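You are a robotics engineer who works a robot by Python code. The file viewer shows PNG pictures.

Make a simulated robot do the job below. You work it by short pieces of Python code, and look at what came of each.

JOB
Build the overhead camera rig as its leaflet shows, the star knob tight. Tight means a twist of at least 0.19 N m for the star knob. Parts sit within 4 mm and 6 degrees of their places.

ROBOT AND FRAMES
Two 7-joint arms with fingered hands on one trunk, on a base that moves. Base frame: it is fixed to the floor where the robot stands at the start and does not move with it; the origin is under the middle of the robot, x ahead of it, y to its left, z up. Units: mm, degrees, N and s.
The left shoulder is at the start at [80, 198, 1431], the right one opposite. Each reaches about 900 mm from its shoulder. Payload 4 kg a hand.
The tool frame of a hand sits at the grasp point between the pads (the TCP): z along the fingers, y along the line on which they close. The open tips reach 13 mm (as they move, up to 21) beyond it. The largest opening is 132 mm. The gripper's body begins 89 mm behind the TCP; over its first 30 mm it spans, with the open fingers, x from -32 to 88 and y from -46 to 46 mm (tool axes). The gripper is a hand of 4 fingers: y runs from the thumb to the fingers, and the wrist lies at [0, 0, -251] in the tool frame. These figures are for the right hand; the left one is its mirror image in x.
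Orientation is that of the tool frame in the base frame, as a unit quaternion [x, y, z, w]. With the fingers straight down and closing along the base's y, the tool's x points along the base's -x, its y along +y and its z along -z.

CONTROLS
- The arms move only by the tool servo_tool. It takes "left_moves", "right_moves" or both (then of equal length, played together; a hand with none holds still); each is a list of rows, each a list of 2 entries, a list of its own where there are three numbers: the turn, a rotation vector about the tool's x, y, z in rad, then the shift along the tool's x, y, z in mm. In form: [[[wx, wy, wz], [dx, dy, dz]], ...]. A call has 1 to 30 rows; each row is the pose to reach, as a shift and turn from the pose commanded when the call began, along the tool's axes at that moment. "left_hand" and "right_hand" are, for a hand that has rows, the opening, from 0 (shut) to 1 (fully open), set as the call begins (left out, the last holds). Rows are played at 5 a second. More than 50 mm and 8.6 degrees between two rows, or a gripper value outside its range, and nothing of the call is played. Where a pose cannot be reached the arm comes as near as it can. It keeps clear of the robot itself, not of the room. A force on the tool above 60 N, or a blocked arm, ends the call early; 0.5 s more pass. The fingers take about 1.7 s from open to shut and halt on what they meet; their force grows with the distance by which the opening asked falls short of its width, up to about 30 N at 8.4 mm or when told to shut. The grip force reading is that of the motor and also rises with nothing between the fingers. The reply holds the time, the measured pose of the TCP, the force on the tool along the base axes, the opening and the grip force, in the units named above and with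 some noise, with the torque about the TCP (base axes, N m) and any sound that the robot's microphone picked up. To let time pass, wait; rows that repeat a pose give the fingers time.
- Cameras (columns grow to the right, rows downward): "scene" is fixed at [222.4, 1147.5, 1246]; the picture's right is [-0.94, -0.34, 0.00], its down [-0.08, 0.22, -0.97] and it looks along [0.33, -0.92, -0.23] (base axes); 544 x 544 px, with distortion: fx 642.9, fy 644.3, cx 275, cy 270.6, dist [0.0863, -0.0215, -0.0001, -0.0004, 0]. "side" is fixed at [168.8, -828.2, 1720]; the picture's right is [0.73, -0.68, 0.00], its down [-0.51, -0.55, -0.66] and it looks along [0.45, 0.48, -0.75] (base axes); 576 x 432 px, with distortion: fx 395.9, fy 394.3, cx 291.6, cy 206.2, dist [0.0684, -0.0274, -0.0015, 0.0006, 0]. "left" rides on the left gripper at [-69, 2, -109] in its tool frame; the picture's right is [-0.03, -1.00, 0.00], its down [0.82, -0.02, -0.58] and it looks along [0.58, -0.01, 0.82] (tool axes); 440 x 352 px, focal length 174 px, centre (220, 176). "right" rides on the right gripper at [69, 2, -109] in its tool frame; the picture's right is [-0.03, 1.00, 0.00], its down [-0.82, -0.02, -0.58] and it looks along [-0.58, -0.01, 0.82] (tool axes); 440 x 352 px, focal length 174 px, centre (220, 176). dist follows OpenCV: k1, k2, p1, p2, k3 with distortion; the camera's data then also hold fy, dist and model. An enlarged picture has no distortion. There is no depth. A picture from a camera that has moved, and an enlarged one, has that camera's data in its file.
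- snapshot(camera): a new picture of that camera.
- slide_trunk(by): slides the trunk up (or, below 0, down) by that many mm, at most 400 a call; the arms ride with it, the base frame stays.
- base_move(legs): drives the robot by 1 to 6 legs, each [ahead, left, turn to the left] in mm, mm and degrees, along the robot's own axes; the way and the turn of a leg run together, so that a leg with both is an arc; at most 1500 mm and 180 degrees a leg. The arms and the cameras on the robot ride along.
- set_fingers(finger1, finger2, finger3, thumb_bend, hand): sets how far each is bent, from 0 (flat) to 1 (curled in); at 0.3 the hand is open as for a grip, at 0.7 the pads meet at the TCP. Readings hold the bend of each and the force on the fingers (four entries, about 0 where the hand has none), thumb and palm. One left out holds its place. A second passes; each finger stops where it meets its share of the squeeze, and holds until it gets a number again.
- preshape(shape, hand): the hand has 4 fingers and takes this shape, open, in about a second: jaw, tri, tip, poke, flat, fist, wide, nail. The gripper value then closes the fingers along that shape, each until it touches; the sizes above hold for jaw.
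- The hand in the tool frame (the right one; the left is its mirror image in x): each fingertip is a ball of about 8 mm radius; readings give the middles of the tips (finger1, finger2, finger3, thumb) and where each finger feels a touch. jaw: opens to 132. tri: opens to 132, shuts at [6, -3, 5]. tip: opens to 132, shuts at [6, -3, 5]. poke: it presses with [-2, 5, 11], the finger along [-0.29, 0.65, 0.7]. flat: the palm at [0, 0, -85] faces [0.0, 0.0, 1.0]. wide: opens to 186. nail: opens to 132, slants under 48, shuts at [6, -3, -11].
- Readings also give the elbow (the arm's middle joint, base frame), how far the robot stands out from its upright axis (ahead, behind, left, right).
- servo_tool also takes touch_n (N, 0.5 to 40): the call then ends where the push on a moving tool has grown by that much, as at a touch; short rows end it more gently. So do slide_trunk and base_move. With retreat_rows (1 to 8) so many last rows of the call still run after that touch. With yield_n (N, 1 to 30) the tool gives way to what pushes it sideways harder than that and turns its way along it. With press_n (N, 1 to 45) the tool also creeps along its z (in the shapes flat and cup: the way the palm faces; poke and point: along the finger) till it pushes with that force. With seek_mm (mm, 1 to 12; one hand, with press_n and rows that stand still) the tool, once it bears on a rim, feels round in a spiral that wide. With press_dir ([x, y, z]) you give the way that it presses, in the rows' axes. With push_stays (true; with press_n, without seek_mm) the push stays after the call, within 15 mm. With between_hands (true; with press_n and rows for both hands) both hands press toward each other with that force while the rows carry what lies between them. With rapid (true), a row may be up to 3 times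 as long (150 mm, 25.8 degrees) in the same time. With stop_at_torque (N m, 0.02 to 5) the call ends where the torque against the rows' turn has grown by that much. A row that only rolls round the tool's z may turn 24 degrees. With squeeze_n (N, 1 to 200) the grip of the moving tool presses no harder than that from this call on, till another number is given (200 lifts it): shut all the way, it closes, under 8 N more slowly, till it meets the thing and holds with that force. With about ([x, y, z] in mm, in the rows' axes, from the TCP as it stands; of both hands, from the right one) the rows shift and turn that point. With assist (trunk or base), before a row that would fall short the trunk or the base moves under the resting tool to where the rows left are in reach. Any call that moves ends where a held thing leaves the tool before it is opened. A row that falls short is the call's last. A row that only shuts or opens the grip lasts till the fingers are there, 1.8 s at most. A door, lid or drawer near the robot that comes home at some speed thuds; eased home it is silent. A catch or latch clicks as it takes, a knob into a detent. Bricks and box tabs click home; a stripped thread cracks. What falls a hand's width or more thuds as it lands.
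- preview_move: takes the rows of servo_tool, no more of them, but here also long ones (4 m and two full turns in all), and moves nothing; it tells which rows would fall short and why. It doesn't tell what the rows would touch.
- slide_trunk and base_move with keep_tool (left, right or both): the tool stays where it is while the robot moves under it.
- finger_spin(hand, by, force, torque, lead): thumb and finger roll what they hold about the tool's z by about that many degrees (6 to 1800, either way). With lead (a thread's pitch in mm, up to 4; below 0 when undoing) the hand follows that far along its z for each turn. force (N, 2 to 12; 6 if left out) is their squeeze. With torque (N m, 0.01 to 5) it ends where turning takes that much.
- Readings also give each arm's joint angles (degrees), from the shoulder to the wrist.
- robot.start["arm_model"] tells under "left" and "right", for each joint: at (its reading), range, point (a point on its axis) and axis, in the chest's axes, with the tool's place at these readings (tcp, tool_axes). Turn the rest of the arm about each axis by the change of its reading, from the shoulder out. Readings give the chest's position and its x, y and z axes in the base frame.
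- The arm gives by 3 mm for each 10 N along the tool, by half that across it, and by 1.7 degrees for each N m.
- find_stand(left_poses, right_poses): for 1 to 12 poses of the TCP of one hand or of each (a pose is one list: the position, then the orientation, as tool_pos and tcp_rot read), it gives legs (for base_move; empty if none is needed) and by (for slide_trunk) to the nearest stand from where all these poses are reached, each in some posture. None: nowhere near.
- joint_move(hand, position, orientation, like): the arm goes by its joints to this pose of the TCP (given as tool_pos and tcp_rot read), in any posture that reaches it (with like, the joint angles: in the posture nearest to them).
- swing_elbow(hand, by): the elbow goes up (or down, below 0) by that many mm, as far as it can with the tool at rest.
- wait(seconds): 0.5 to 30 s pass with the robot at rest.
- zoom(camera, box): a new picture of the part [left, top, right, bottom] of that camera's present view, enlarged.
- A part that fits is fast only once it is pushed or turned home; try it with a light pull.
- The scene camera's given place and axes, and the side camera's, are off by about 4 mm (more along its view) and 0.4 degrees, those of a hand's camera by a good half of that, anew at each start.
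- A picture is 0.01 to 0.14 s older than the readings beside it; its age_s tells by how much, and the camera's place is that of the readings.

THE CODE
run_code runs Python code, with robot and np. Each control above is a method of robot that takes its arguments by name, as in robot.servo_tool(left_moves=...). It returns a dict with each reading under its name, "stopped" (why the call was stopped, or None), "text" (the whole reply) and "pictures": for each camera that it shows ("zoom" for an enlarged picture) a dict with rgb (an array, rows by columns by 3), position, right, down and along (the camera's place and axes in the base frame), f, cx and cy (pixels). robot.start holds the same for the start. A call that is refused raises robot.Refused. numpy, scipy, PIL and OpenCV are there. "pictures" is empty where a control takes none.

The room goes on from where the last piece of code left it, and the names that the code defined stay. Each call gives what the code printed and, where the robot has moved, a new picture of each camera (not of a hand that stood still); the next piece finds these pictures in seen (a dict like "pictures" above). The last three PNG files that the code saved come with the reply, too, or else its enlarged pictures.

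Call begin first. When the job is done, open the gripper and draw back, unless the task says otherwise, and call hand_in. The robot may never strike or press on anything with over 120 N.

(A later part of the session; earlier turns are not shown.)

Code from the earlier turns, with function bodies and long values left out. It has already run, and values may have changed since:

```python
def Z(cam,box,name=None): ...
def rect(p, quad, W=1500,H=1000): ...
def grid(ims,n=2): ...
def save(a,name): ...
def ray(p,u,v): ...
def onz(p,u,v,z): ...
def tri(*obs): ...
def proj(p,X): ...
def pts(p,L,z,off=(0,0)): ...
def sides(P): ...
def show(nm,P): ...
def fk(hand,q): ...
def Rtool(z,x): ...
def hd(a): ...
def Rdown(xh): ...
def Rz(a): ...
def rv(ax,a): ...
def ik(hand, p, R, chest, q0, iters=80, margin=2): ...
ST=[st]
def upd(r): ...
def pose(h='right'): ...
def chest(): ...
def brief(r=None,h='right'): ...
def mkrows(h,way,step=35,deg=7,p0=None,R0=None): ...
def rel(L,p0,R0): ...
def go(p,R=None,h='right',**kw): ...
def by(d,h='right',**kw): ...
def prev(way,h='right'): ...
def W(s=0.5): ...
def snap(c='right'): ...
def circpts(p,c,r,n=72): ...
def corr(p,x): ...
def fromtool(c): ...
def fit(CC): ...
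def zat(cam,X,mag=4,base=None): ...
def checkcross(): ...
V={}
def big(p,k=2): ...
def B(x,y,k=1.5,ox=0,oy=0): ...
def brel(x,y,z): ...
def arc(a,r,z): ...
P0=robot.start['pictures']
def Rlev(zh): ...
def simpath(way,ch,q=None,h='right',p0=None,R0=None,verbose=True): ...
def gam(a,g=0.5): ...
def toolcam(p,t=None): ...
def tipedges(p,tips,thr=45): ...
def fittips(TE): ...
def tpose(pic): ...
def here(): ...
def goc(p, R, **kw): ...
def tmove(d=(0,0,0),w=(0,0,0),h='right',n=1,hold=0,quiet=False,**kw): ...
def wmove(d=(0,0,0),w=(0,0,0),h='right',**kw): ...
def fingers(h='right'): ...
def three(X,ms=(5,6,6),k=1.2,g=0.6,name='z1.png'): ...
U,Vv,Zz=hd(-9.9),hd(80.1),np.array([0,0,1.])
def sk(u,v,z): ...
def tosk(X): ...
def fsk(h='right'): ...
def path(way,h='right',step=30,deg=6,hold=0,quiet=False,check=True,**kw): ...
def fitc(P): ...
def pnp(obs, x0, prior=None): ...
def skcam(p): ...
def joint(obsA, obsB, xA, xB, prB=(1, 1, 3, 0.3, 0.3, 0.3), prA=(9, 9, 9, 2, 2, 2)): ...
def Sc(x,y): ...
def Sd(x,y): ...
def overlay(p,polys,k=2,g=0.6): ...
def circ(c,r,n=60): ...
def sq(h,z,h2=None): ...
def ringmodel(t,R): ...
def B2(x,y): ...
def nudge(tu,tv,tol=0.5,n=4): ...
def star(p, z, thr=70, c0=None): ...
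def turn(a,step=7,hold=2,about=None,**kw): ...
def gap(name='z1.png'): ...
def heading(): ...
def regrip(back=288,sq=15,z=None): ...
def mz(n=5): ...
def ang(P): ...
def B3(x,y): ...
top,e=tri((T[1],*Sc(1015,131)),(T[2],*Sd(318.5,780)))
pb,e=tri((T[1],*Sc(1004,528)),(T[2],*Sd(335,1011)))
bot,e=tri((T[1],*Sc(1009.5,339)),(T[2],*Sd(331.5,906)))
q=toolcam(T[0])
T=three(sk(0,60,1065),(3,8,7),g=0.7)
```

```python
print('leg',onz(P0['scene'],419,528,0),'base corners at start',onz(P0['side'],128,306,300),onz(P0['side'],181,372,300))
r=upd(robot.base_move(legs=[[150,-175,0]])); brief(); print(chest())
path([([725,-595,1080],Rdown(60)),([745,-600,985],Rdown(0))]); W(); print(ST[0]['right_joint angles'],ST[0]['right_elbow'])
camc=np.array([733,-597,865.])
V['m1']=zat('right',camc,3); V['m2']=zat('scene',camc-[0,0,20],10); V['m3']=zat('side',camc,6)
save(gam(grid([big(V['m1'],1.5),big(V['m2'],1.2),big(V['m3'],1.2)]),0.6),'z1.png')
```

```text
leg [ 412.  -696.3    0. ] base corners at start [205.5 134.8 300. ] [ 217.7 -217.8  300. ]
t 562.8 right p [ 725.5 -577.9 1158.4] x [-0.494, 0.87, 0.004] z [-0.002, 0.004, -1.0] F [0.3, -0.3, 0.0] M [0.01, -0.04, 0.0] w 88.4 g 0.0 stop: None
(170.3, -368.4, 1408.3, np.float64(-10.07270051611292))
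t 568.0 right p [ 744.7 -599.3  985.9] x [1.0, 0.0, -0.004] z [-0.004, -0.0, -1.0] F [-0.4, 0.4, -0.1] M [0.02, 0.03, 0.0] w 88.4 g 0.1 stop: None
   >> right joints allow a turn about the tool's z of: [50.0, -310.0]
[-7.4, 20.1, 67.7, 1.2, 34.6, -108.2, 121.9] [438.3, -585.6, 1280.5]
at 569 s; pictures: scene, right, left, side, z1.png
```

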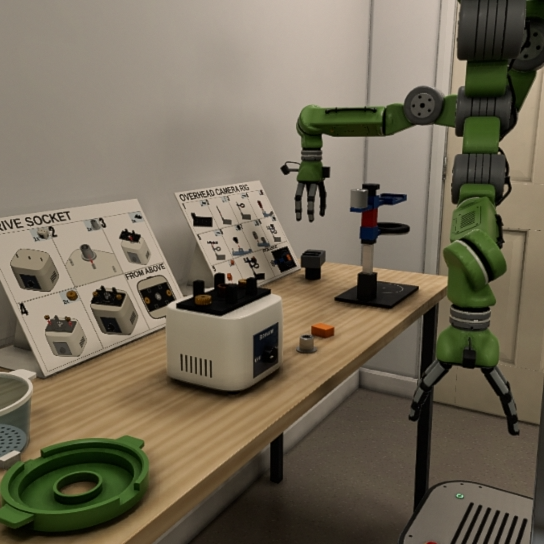

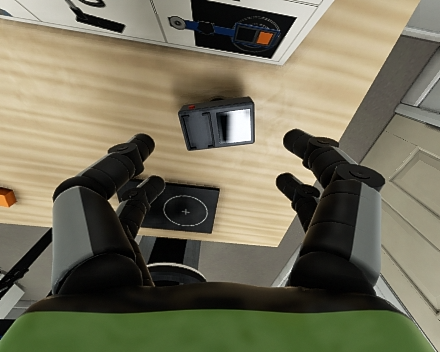

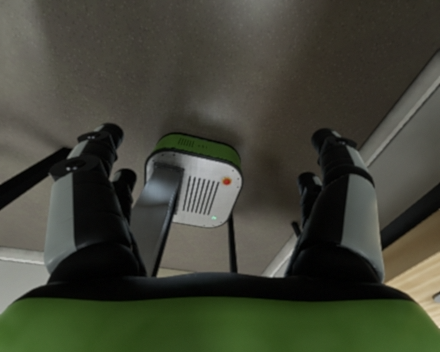

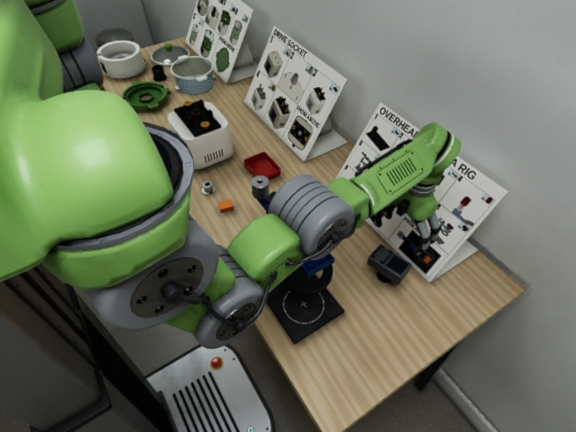

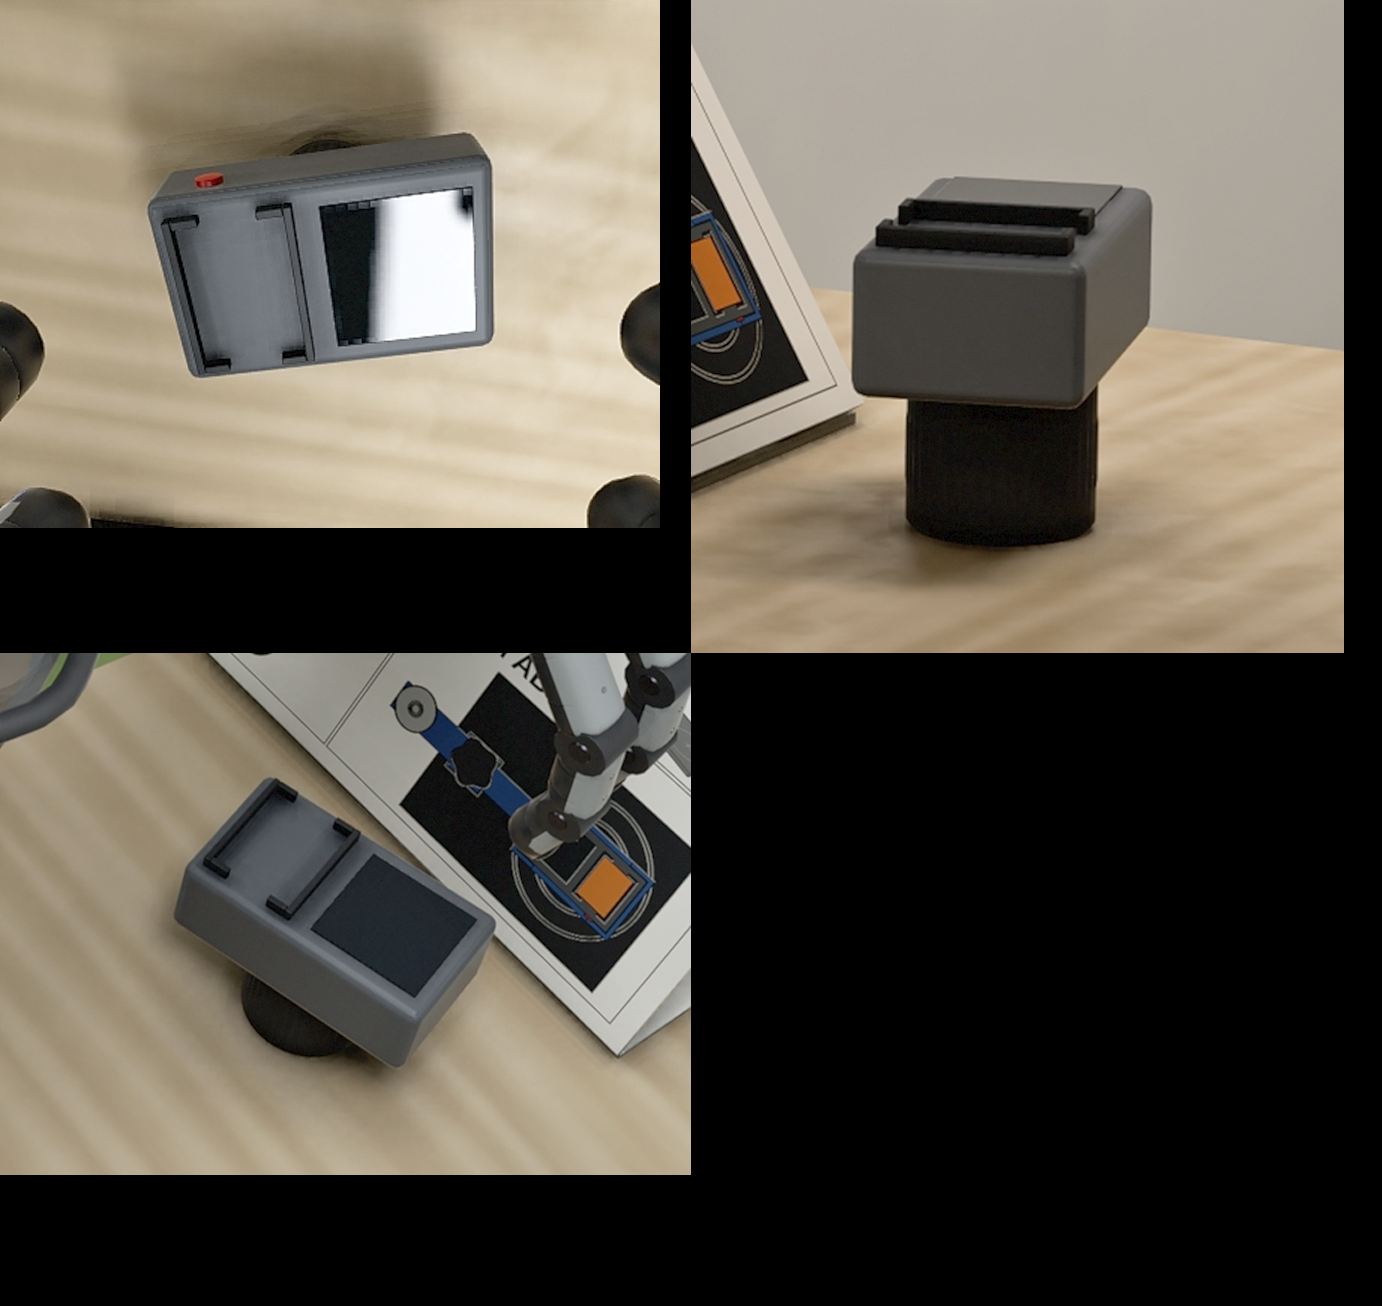

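```python
m1,m2,m3=V['m1'],V['m2'],V['m3']
Ps=[tri((m1,*B(319,207)),(m3,*Sd(379,854))),tri((m1,*B(472,187)),(m3,*Sd(477,920)),(m2,*Sc(955,177))),tri((m1,*B(476,331)),(m3,*Sd(416,996)),(m2,*Sc(1122,186))),tri((m1,*B(339,347)),(m3,*Sd(312,929)))]
print(Ps); Ps=np.array([p[0] for p in Ps]); show('screen',Ps)
Pt=[tri((m1,*B(161,219)),(m3,*Sd(279,780)),(m2,*Sc(877,226))),tri((m1,*B(292,203)),(m3,*Sd(361,833))),tri((m1,*B(308,359)),(m3,*Sd(288,912)),(m2,*Sc(1094,209))),tri((m1,*B(197,372)),(m3,*Sd(204,858)),(m2,*Sc(1074,236)))]
print(Pt); Pt=np.array([p[0] for p in Pt]); show('tray',Pt)
zt=Ps[:,2].mean()-0.5
Pb=pts(m1,[B(146,200),B(492,158),B(494,344),B(191,380)],zt-2.5); show('body',Pb); camc=Pb.mean(0)
ax=hd(96.2); lat=hd(6.2)
o,d=ray(m1,*B(208,180)); t=((camc+lat*30-o)@lat)/(d@lat); bt=o+d*t; print('button along',(bt-camc)@ax,'z',bt[2])
print('tray along',(Pt-camc)@ax,'lat',(Pt-camc)@lat)
o,d=ray(m2,*Sc(1076,408)); t=((camc+ax*46-o)@ax)/(d@ax); print('body bottom',o+d*t); print('lens r',np.linalg.norm(onz(m2,*Sc(906,521),800)-onz(m2,*Sc(1095,526),800)))
```

```text
[(array([ 755.4, -597.6,  879.2]), array([2.5, 2.5])), (array([ 759.2, -637.9,  876. ]), array([2.1, 2.3, 0.5])), (array([ 718.1, -642. ,  876.1]), array([2.1, 2.5, 0.9])), (array([ 714.1, -601.2,  877.8]), array([1.7, 1.7]))]
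screen c [ 736.7 -619.7  877.3] sides [40.6 41.3 41.  41.5] ang [ -84.7 -174.3   95.6    4.9]
[(array([ 753.6, -554.5,  880.4]), array([1.7, 1.7, 0.7])), (array([ 756.8, -589.4,  881.2]), array([1.3, 1.3])), (array([ 711.4, -591.9,  880. ]), array([1.7, 1.9, 0.8])), (array([ 707.4, -558. ,  880.3]), array([1.5, 1.4, 1.4]))]
tray c [ 732.3 -573.4  880.5] sides [35.1 45.6 34.1 46.4] ang [ -84.7 -177.    96.7    4.3]
body c [ 733.8 -597.2  874.3] sides [93.4 53.3 93.7 54.6] ang [ -85.  -174.5   95.8    5.2]
button along 29.07898609881678 z 870.7083013308848
tray along [40.3  5.2  7.7 41.8] lat [ 24.3  23.8 -21.7 -22. ]
body bottom [ 703.8 -554.2  839.7]
lens r 45.71504620767219
at 569 s; pictures: none, as the robot has not moved
```

```python
camc=np.array([733.8,-597.5,875]); Rg=Rdown(275.8); pg=camc+12*Rg[:,0]
path([([735,-605,985],Rdown(90)),([735,-605,985],Rdown(180)),([735,-607,985],Rg),([pg[0],pg[1],912],Rg)],step=20,deg=8,right_hand=0.57); W(); brief(); print(ST[0]['right_joint angles'],ST[0]['right_elbow'])
V['m1']=zat('right',camc,2.2); V['m2']=zat('scene',[620,-560,1020],3)
save(gam(grid([big(V['m1'],2),big(V['m2'],1.2)]),0.6),'z1.png')
```

```text
Traceback (most recent call last):
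  File "code103", line 3, in <module>
    path([([735,-605,985],Rdown(90)),([735,-605,985],Rdown(180)),([735,-607,985],Rg),([pg[0],pg[1],912],Rg)],step=20,deg=8,right_hand=0.57); W(); brief(); print(ST[0]['right_joint angles'],ST[0]['right_elbow'])
    ~~~~^^^^^^^^^^^^^^^^^^^^^^^^^^^^^^^^^^^^^^^^^^^^^^^^^^^^^^^^^^^^^^^^^^^^^^^^^^^^^^^^^^^^^^^^^^^^^^^^^^^^^^^^^^^^^^^^^^^^^^^^^^^^^^^^^^^
  File "code41", line 7, in path
    if 'every row is in reach' not in t: raise RuntimeError(t)
                                         ^^^^^^^^^^^^^^^^^^^^^
RuntimeError: right hand would fall short: row 11, 12, 13, 14, 15, 16 (row 11: joint 4, 7 at its end (1 is at the shoulder); short by 1.0 mm and 109.0 degrees; another posture of the arm reaches the last pose; with assist the robot looks for a place from which the rows are in reach)
right fingertips at the last pose, as now bent (base frame): [[684.0, -632.0, 906.0], [680.0, -596.0, 906.0], [788.0, -585.0, 906.0], [791.0, -621.0, 906.0]]
at 569 s; pictures: scene, side
```

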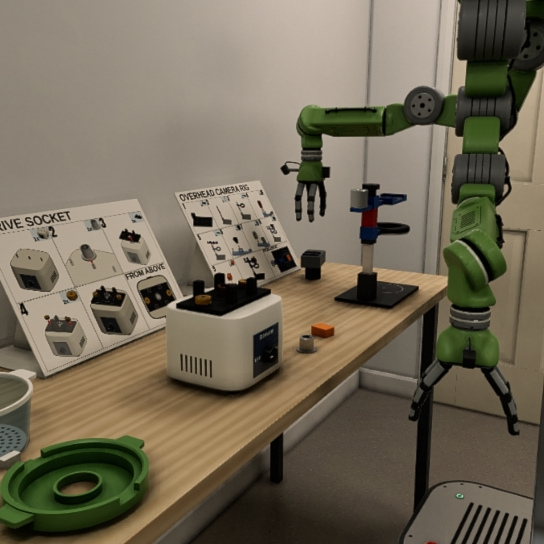

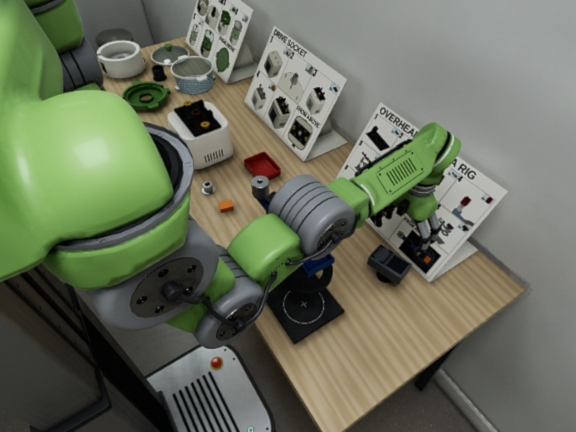

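```python
path([([735,-605,985],Rdown(135))],step=20,deg=8,right_hand=0.57)
path([([735,-607,985],Rg),([pg[0],pg[1],912],Rg)],step=20,deg=8); W(); brief(); print(ST[0]['right_joint angles'],ST[0]['right_elbow'])
V['m1']=zat('right',camc,2.2); V['m2']=zat('scene',[620,-560,1020],3)
save(gam(grid([big(V['m1'],2),big(V['m2'],1.2)]),0.6),'z1.png')
```

```text
t 572.4 right p [ 737.3 -604.1  983.3] x [-0.71, 0.704, -0.001] z [-0.001, -0.002, -1.0] F [0.3, -0.3, 0.0] M [0.02, -0.03, 0.01] w 73.6 g 0.0 stop: None
   >> right joints allow a turn about the tool's z of: [180.0, -180.0]
t 577.1 right p [ 733.2 -609.5  913.6] x [0.096, -0.995, -0.003] z [-0.003, 0.003, -1.0] F [0.1, -0.4, 0.6] M [0.0, -0.02, 0.0] w 73.7 g 0.0 stop: None
   >> right joints allow a turn about the tool's z of: [330.0, -20.0]
t 577.6 right p [ 733.3 -609.4  913.2] x [0.096, -0.995, -0.003] z [-0.0, 0.003, -1.0] F [-0.01, 0.2, -0.52] M [0.03, 0.0, 0.01] w 73.7 g 0.0 stop: None
[-6.2, 20.0, 33.8, 40.1, 38.4, -115.2, -151.1] [426.3, -590.8, 1182.2]
at 578 s; pictures: scene, right, side, z1.png
```

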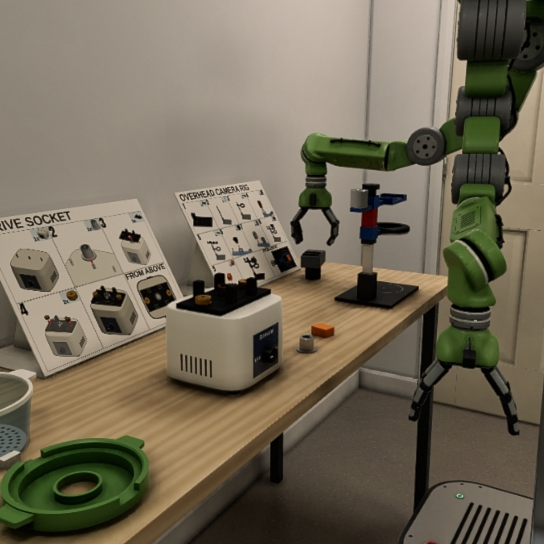

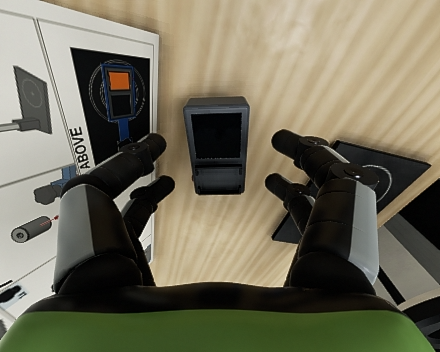

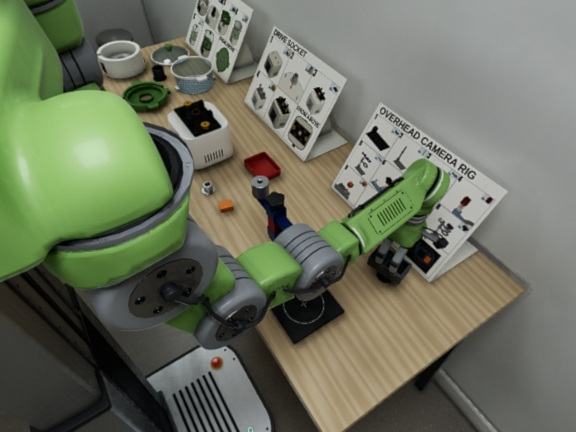

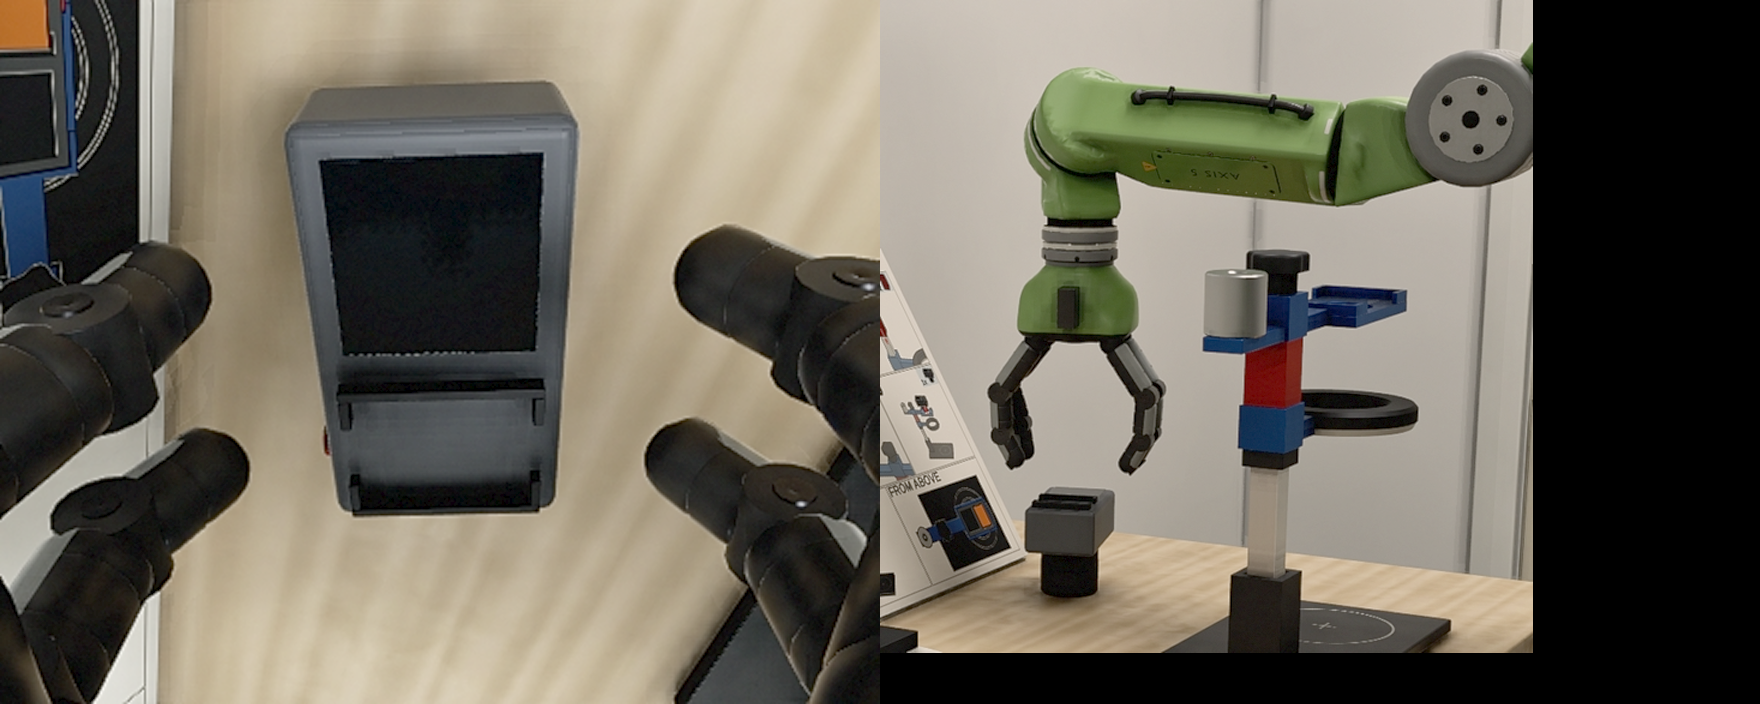

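```python
q=toolcam(V['m1'])
P=pts(q,[B(x,y,2) for x,y in [(319,160),(543,152),(536,351),(342,354)]],913.2-875.5); show('screen in tool',P)
P2=pts(q,[B(x,y,2) for x,y in [(336,394),(545,388),(540,513),(352,516)]],913.2-879.5); show('tray in tool',P2)
d=P.mean(0)-P2.mean(0); yaw=np.degrees(np.arctan2(d[1],d[0])); c=(P.mean(0)+P2.mean(0))/2; print(c,yaw)
print('button',onz(q,*B(326,441,2),913.2-864))
p_b=pose()[0]
r=upd(robot.swing_elbow(hand='right',by=50)); brief(); print(ST[0]['right_elbow'],pose()[0]-p_b)
sh=pose()[1].T@(p_b-pose()[0])
r=tmove(np.array([c[0]+12.5,c[1],44])+sh,[0,0,yaw],n=8,touch_n=3,quiet=True); W(); brief(); print(ST[0]['right_elbow'])
V['m1']=zat('right',camc,1.7); V['m2']=zat('scene',[620,-560,1000],3)
save(gam(grid([big(V['m1'],2),big(V['m2'],1.2)]),0.6),'z1.png')
```

```text
screen in tool c [ 8.5 -1.6 37.7] sides [41.9 42.2 42.4 41.4] ang [ 89.6 179.6 -89.4   0.2]
tray in tool c [-37.7  -1.3  33.7] sides [45.9 36.1 46.3 35.5] ang [ 89.7 179.4 -89.6   0. ]
[-14.6  -1.4  35.7] -0.2705928306867077
button [-43.6 -31.4  49.2]
t 578.8 right p [ 733.7 -609.2  913.5] x [0.095, -0.996, -0.004] z [0.001, 0.004, -1.0] F [0.1, 0.8, -0.7] M [-0.02, -0.04, 0.03] w 73.7 g 0.0 stop: None
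[429.6, -588.9, 1220.8] [0.4 0.2 0.3]
t 581.7 right p [ 734.5 -607.   869.1] x [0.105, -0.995, -0.004] z [-0.004, 0.004, -1.0] F [-0.37, -0.09, 0.12] M [0.04, 0.03, -0.01] w 73.7 g 0.1 stop: None
[438.9, -587.4, 1212.8]
at 582 s; pictures: scene, right, side, z1.png
```

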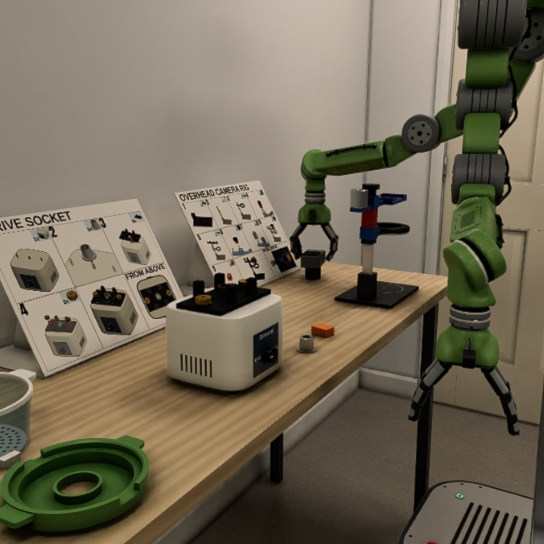

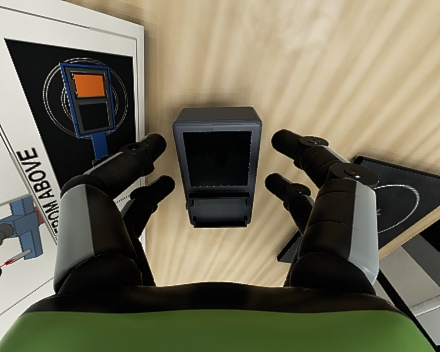

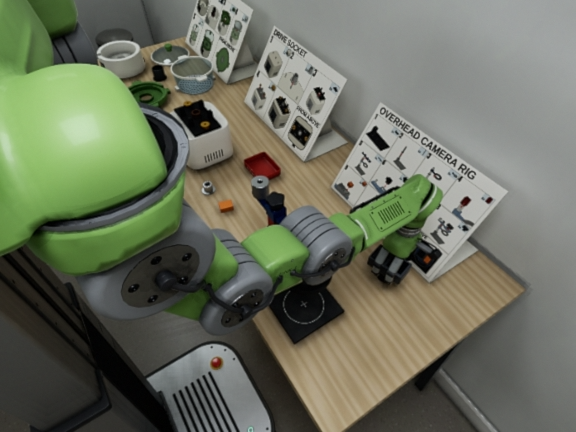

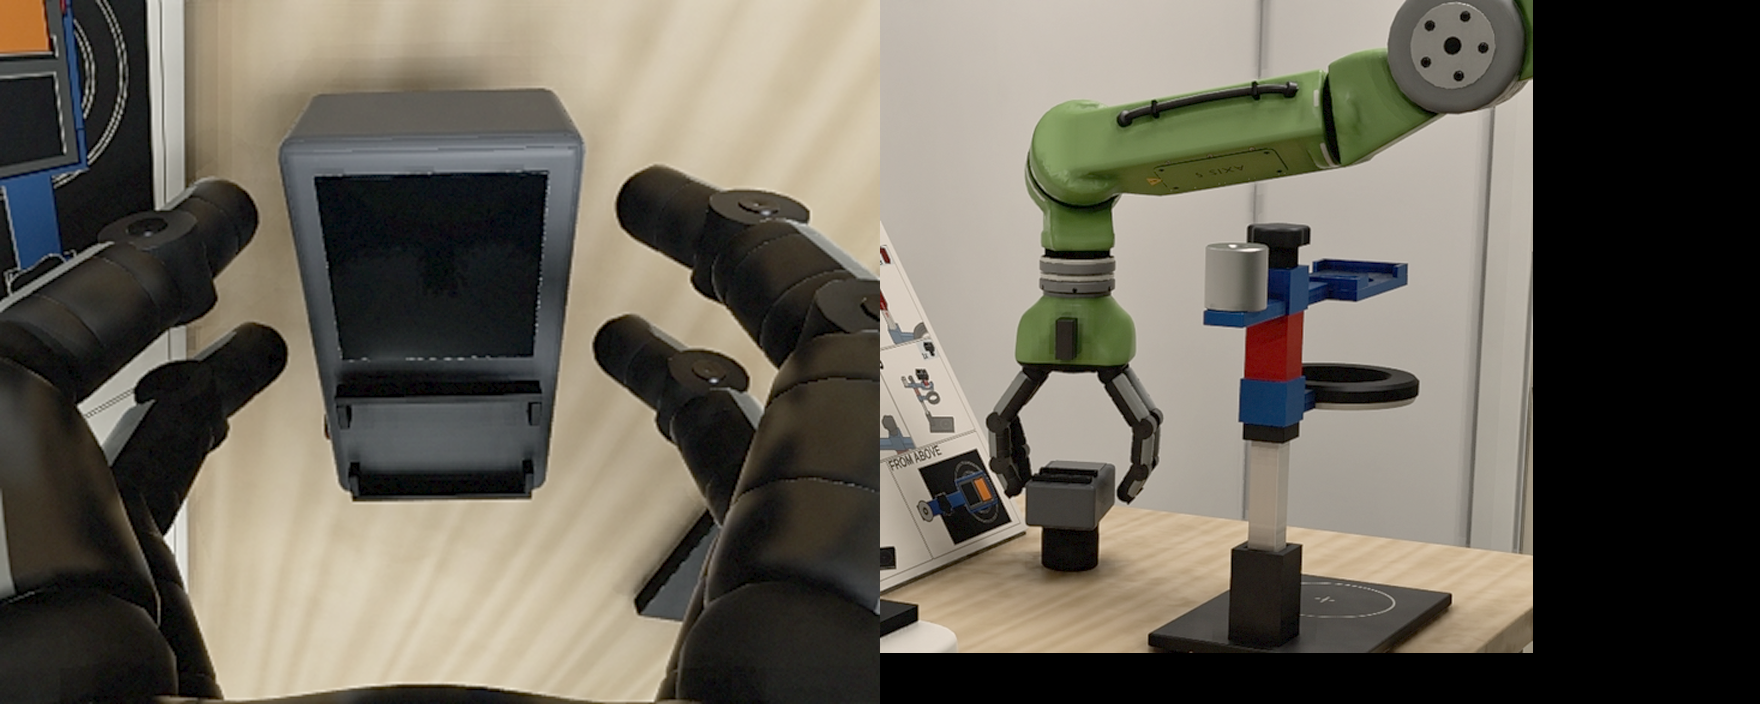

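```python
tmove(hold=6,right_hand=0.0,squeeze_n=18,quiet=True); fingers(); print(fsk())
wmove([0,0,30],n=6,quiet=True); W(); print(fsk()); fingers()
V['m1']=zat('right',camc+[0,0,30],1.7); V['m2']=zat('scene',camc+[0,0,10],7)
save(gam(grid([big(V['m1'],2),big(V['m2'],1.2)]),0.6),'z1.png')
```

```text
tips [[17.0, 33.1, 4.3], [-18.3, 31.9, 5.7], [-17.7, -33.4, 4.7], [18.2, -33.0, 5.4]] ff [15.5, 15.7, 15.4, 0.1, 16.4, 0.1] bend [0.55, 0.55, 0.55, 0.54] w 50.8
pos [ 234.  -173.6  868.9] F [0.2, 0.3, 0.0] M [-0.03, -0.02, 0.0]
pos [ 234.2 -174.6  898.2] F [0.1, -0.4, -3.2] M [-0.05, -0.02, -0.01]
tips [[17.0, 33.1, 4.3], [-18.3, 31.9, 5.7], [-17.7, -33.4, 4.7], [18.2, -33.0, 5.4]] ff [15.6, 15.7, 15.1, 0.0, 16.2, 0.0] bend [0.55, 0.55, 0.55, 0.55] w 50.8
at 586 s; pictures: scene, right, side, z1.png
```

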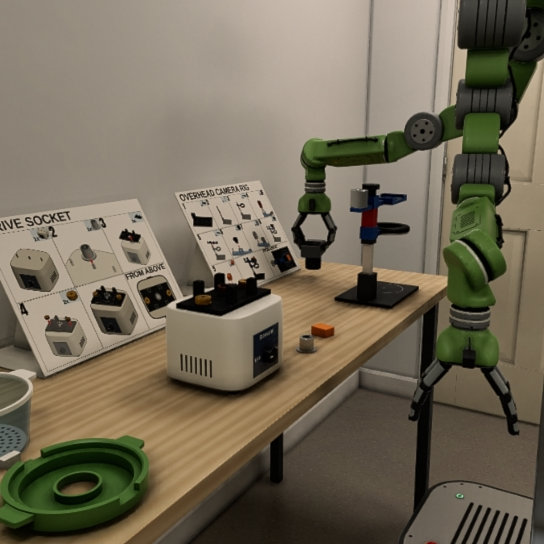

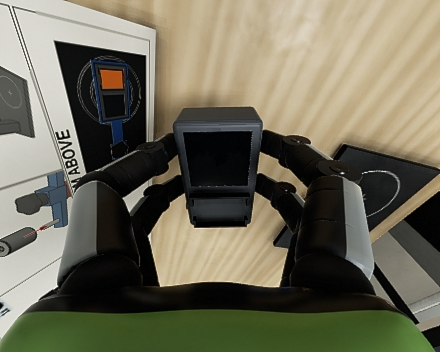

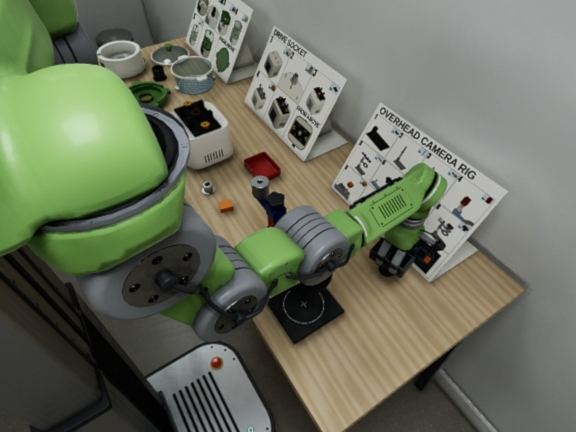

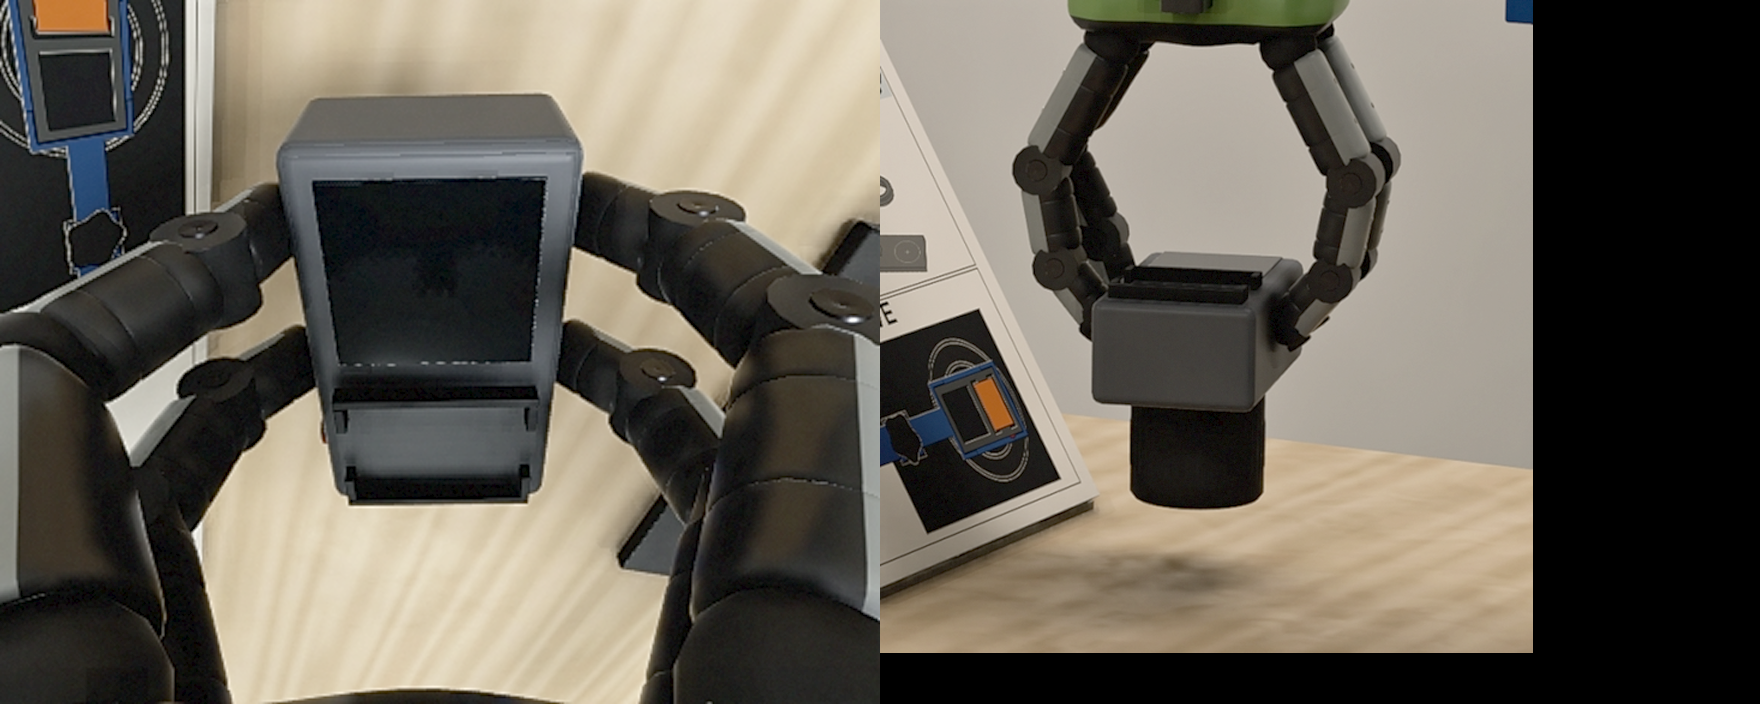

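```python
path([([725,-605,1000],Rdown(275.8)),([718,-595,1090],Rdown(180))],step=20,deg=5)
path([([718,-590,1145],Rdown(79.2))],step=20,deg=5); fingers()
r=upd(robot.base_move(legs=[[-140,0,0]])); brief(); print(chest())
r=upd(robot.base_move(legs=[[0,290,0]],keep_tool='right')); brief(); print(chest())
go(sk(-2.5,-106,1135),Rdown(79.2),step=15); W(); print(fsk(),ST[0]['right_joint angles']); fingers()
T=three(sk(0,-110,1070),(1.6,6,5),g=0.6)
```

```text
t 592.0 right p [ 716.9 -591.9 1089.8] x [-1.0, -0.0, -0.002] z [0.002, -0.004, -1.0] F [0.7, 0.9, -3.9] M [0.02, 0.04, 0.01] w 50.8 g 17.7 stop: None
   >> right joints allow a turn about the tool's z of: [220.0, -150.0]
t 596.6 right p [ 717.7 -592.7 1145.3] x [0.189, 0.982, 0.003] z [0.0, 0.003, -1.0] F [0.2, 0.4, -3.3] M [0.05, -0.03, 0.0] w 50.8 g 17.8 stop: None
   >> right joints allow a turn about the tool's z of: [110.0, -250.0]
tips [[17.0, 33.1, 4.3], [-18.3, 31.9, 5.7], [-17.7, -33.4, 4.7], [18.2, -33.0, 5.4]] ff [15.6, 15.7, 15.2, 0.1, 16.2, 0.0] bend [0.55, 0.55, 0.55, 0.55] w 50.8
t 598.5 right p [ 577.6 -566.5 1146.7] x [0.186, 0.983, 0.003] z [0.003, 0.003, -1.0] F [0.1, -1.1, -3.7] M [0.04, -0.02, -0.01] w 50.6 g 18.6 stop: None
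(28.7, -340.4, 1412.5, np.float64(-10.055776061063863))
t 604.7 right p [ 578.2 -569.7 1144.6] x [0.193, 0.981, 0.002] z [0.004, 0.001, -1.0] F [0.6, -0.3, -3.4] M [0.04, 0.03, -0.02] w 50.8 g 17.9 stop: None
(83.0, -57.8, 1408.3, np.float64(-10.195176857832102))
t 606.9 right p [ 511.2 -500.4 1134.5] x [0.182, 0.983, -0.003] z [-0.003, -0.003, -1.0] F [-0.1, -0.8, -3.4] M [0.08, 0.0, 0.03] w 50.8 g 18.1 stop: None
   >> right joints allow a turn about the tool's z of: [120.0, -220.0]
pos [  -3.  -106.7 1135.7] F [-0.0, -0.1, -3.6] M [0.04, -0.01, -0.02] [20.8, -1.3, 96.2, 20.4, 65.1, -154.1, 44.8]
tips [[17.0, 33.1, 4.3], [-18.3, 31.9, 5.7], [-17.7, -33.4, 4.7], [18.2, -33.0, 5.4]] ff [15.6, 15.9, 15.8, 0.1, 15.6, 0.0] bend [0.55, 0.55, 0.55, 0.55] w 50.8
at 607 s; pictures: scene, right, left, side, z1.png
```

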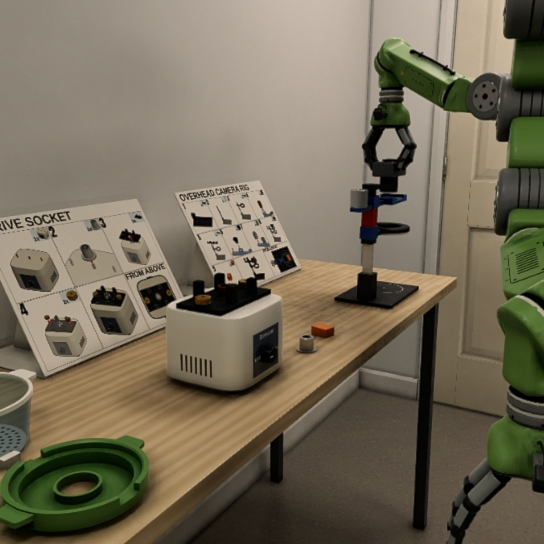

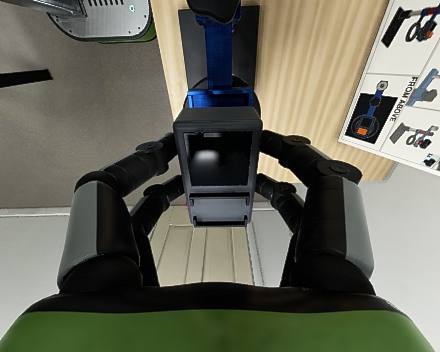

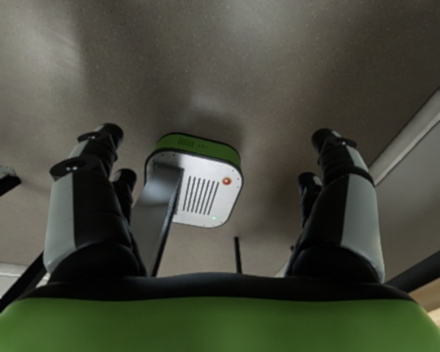

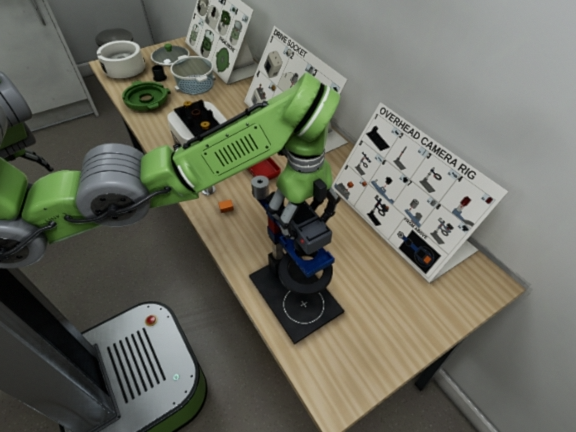

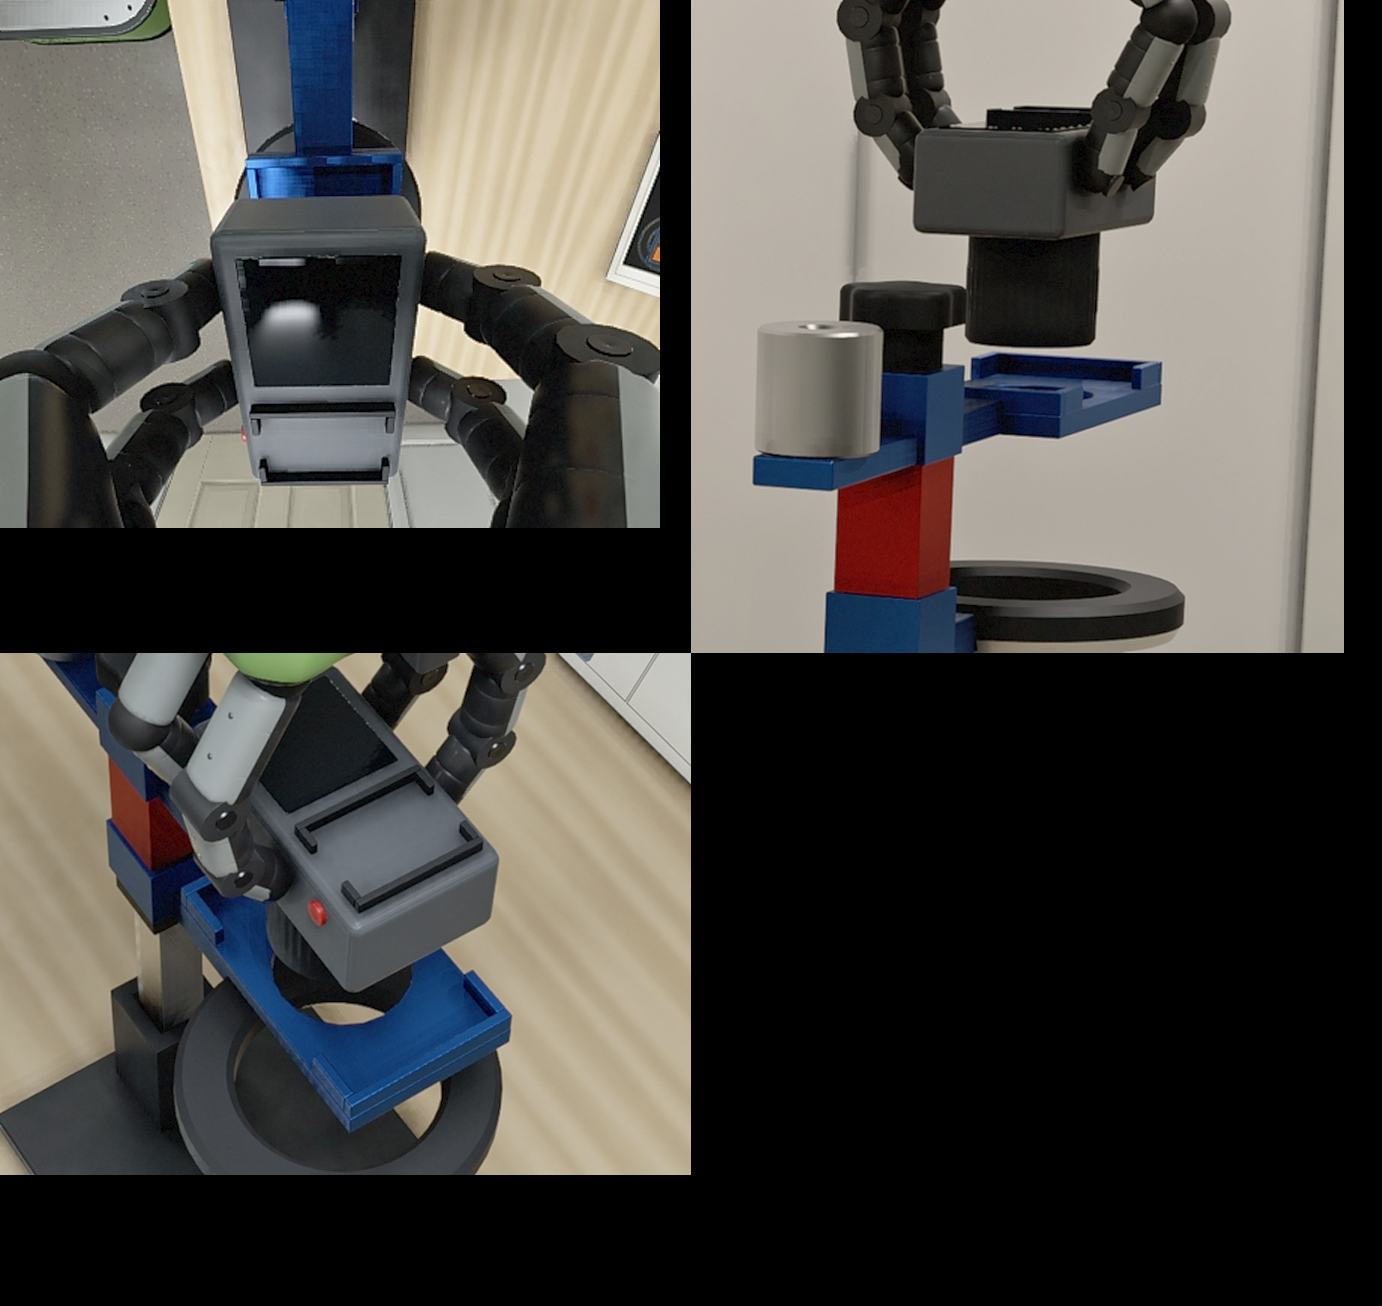

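```python
oA=[(T[0],B(240,256),(-21,44,36)),(T[0],B(402,254),(21,44,36)),(T[0],B(390,384),(21,2.2,36)),(T[0],B(255,386),(-21,2.2,36)),
(T[0],B(250,413),(-23,-5.2,40.3)),(T[0],B(396,411),(23,-5.2,40.3)),(T[0],B(389,484),(23,-41,40.3)),(T[0],B(260,484),(-23,-41,40.3)),
(T[2],Sd(295,826),(-23,-5.2,40.3)),(T[2],Sd(420,767),(23,-5.2,40.3)),(T[2],Sd(483,841),(23,-41,40.3)),(T[2],Sd(358,902),(-23,-41,40.3)),(T[2],Sd(288,813),(-21,2.2,36)),(T[2],Sd(398,760),(21,2.2,36)),
(T[1],Sc(1031,338),(0,0,-39.5)),(T[1],Sc(987,110),(23,-5.2,40.3))]
w_=32.2;l_=52
oB=[(T[0],B(246,158),(-w_,l_,7)),(T[0],B(402,155),(w_,l_,7)),(T[2],Sd(181,890),(-w_,l_,7)),(T[2],Sd(350,1104),(-w_,-l_,7)),(T[2],Sd(511,1015),(w_,-l_,7)),(T[1],Sc(1060,396),(-w_,l_,7)),(T[1],Sc(1161,363),(-w_,-l_,7)),(T[1],Sc(990,353),(w_,-l_,7))]
x=joint(oA,oB,[-3,-120,1106,0,0,-1],[-3,-119,1046,0,0,-1],prB=(5,5,5,2,2,2))
```

```text
A [-2.52, -119.37, 1107.87, -0.33, 0.78, -1.63] 
B [-0.63, -118.94, 1048.19, -0.56, -0.08, -0.36] 
cam [1.24, -1.13, -2.72, -0.13, -0.03, -0.14] rms 1.32
A-B [-1.89, -0.44, 59.68, 0.23, 0.86, -1.27] sd [0.22, 0.36, 0.28, 0.43, 0.44, 0.22]
at 607 s; pictures: none, as the robot has not moved
```

```python
p0=tosk(pose()[0])
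wmove(1.5*U+0.4*Vv+[0,0,-10],-0.5*Vv+[0,0,1.2],n=3,hold=1,quiet=True); print(fsk())
nudge(p0[0]+1.5,p0[1]+0.4,0.7,2)
for d in (18,20):
    r=wmove([0,0,-d],n=7,touch_n=3,quiet=True); W(); print(fsk())
    if r['stopped']: break
T=three(sk(0,-110,1060),(1.6,6,5),g=0.6)
```

```text
pos [  -2.4 -104.9 1126.4] F [-0.4, -0.2, -3.3] M [0.01, -0.01, 0.02]
 nudge pos [  -2.7 -106.2 1125.4] F [0.1, -0.2, -3.0] M [0.06, -0.04, -0.02]
 nudge pos [  -0.5 -106.8 1123.7] F [0.5, -0.5, -3.6] M [0.05, -0.03, -0.02]
t 612.0 right p [ 514.5 -499.8 1113.2] x [0.165, 0.986, 0.002] z [0.004, 0.001, -1.0] F [0.6, -0.2, -0.9] M [0.01, 0.0, 0.0] w 50.8 g 18.3 stop: stopped in row 7 (right hand): the force on the tool changed by as much as was asked; the commanded pose now lies on the row's line, as far along as the tool got
   >> right joints allow a turn about the tool's z of: [130.0, -220.0]
   >> stopped in row 7 (right hand): the force on the tool changed by as much as was asked; the commanded pose now lies on the row's line, as far along as the tool got
pos [  -1.3 -105.8 1113.2] F [0.4, -0.2, -1.6] M [0.04, 0.03, -0.03]
at 613 s; pictures: scene, right, side, z1.png
```

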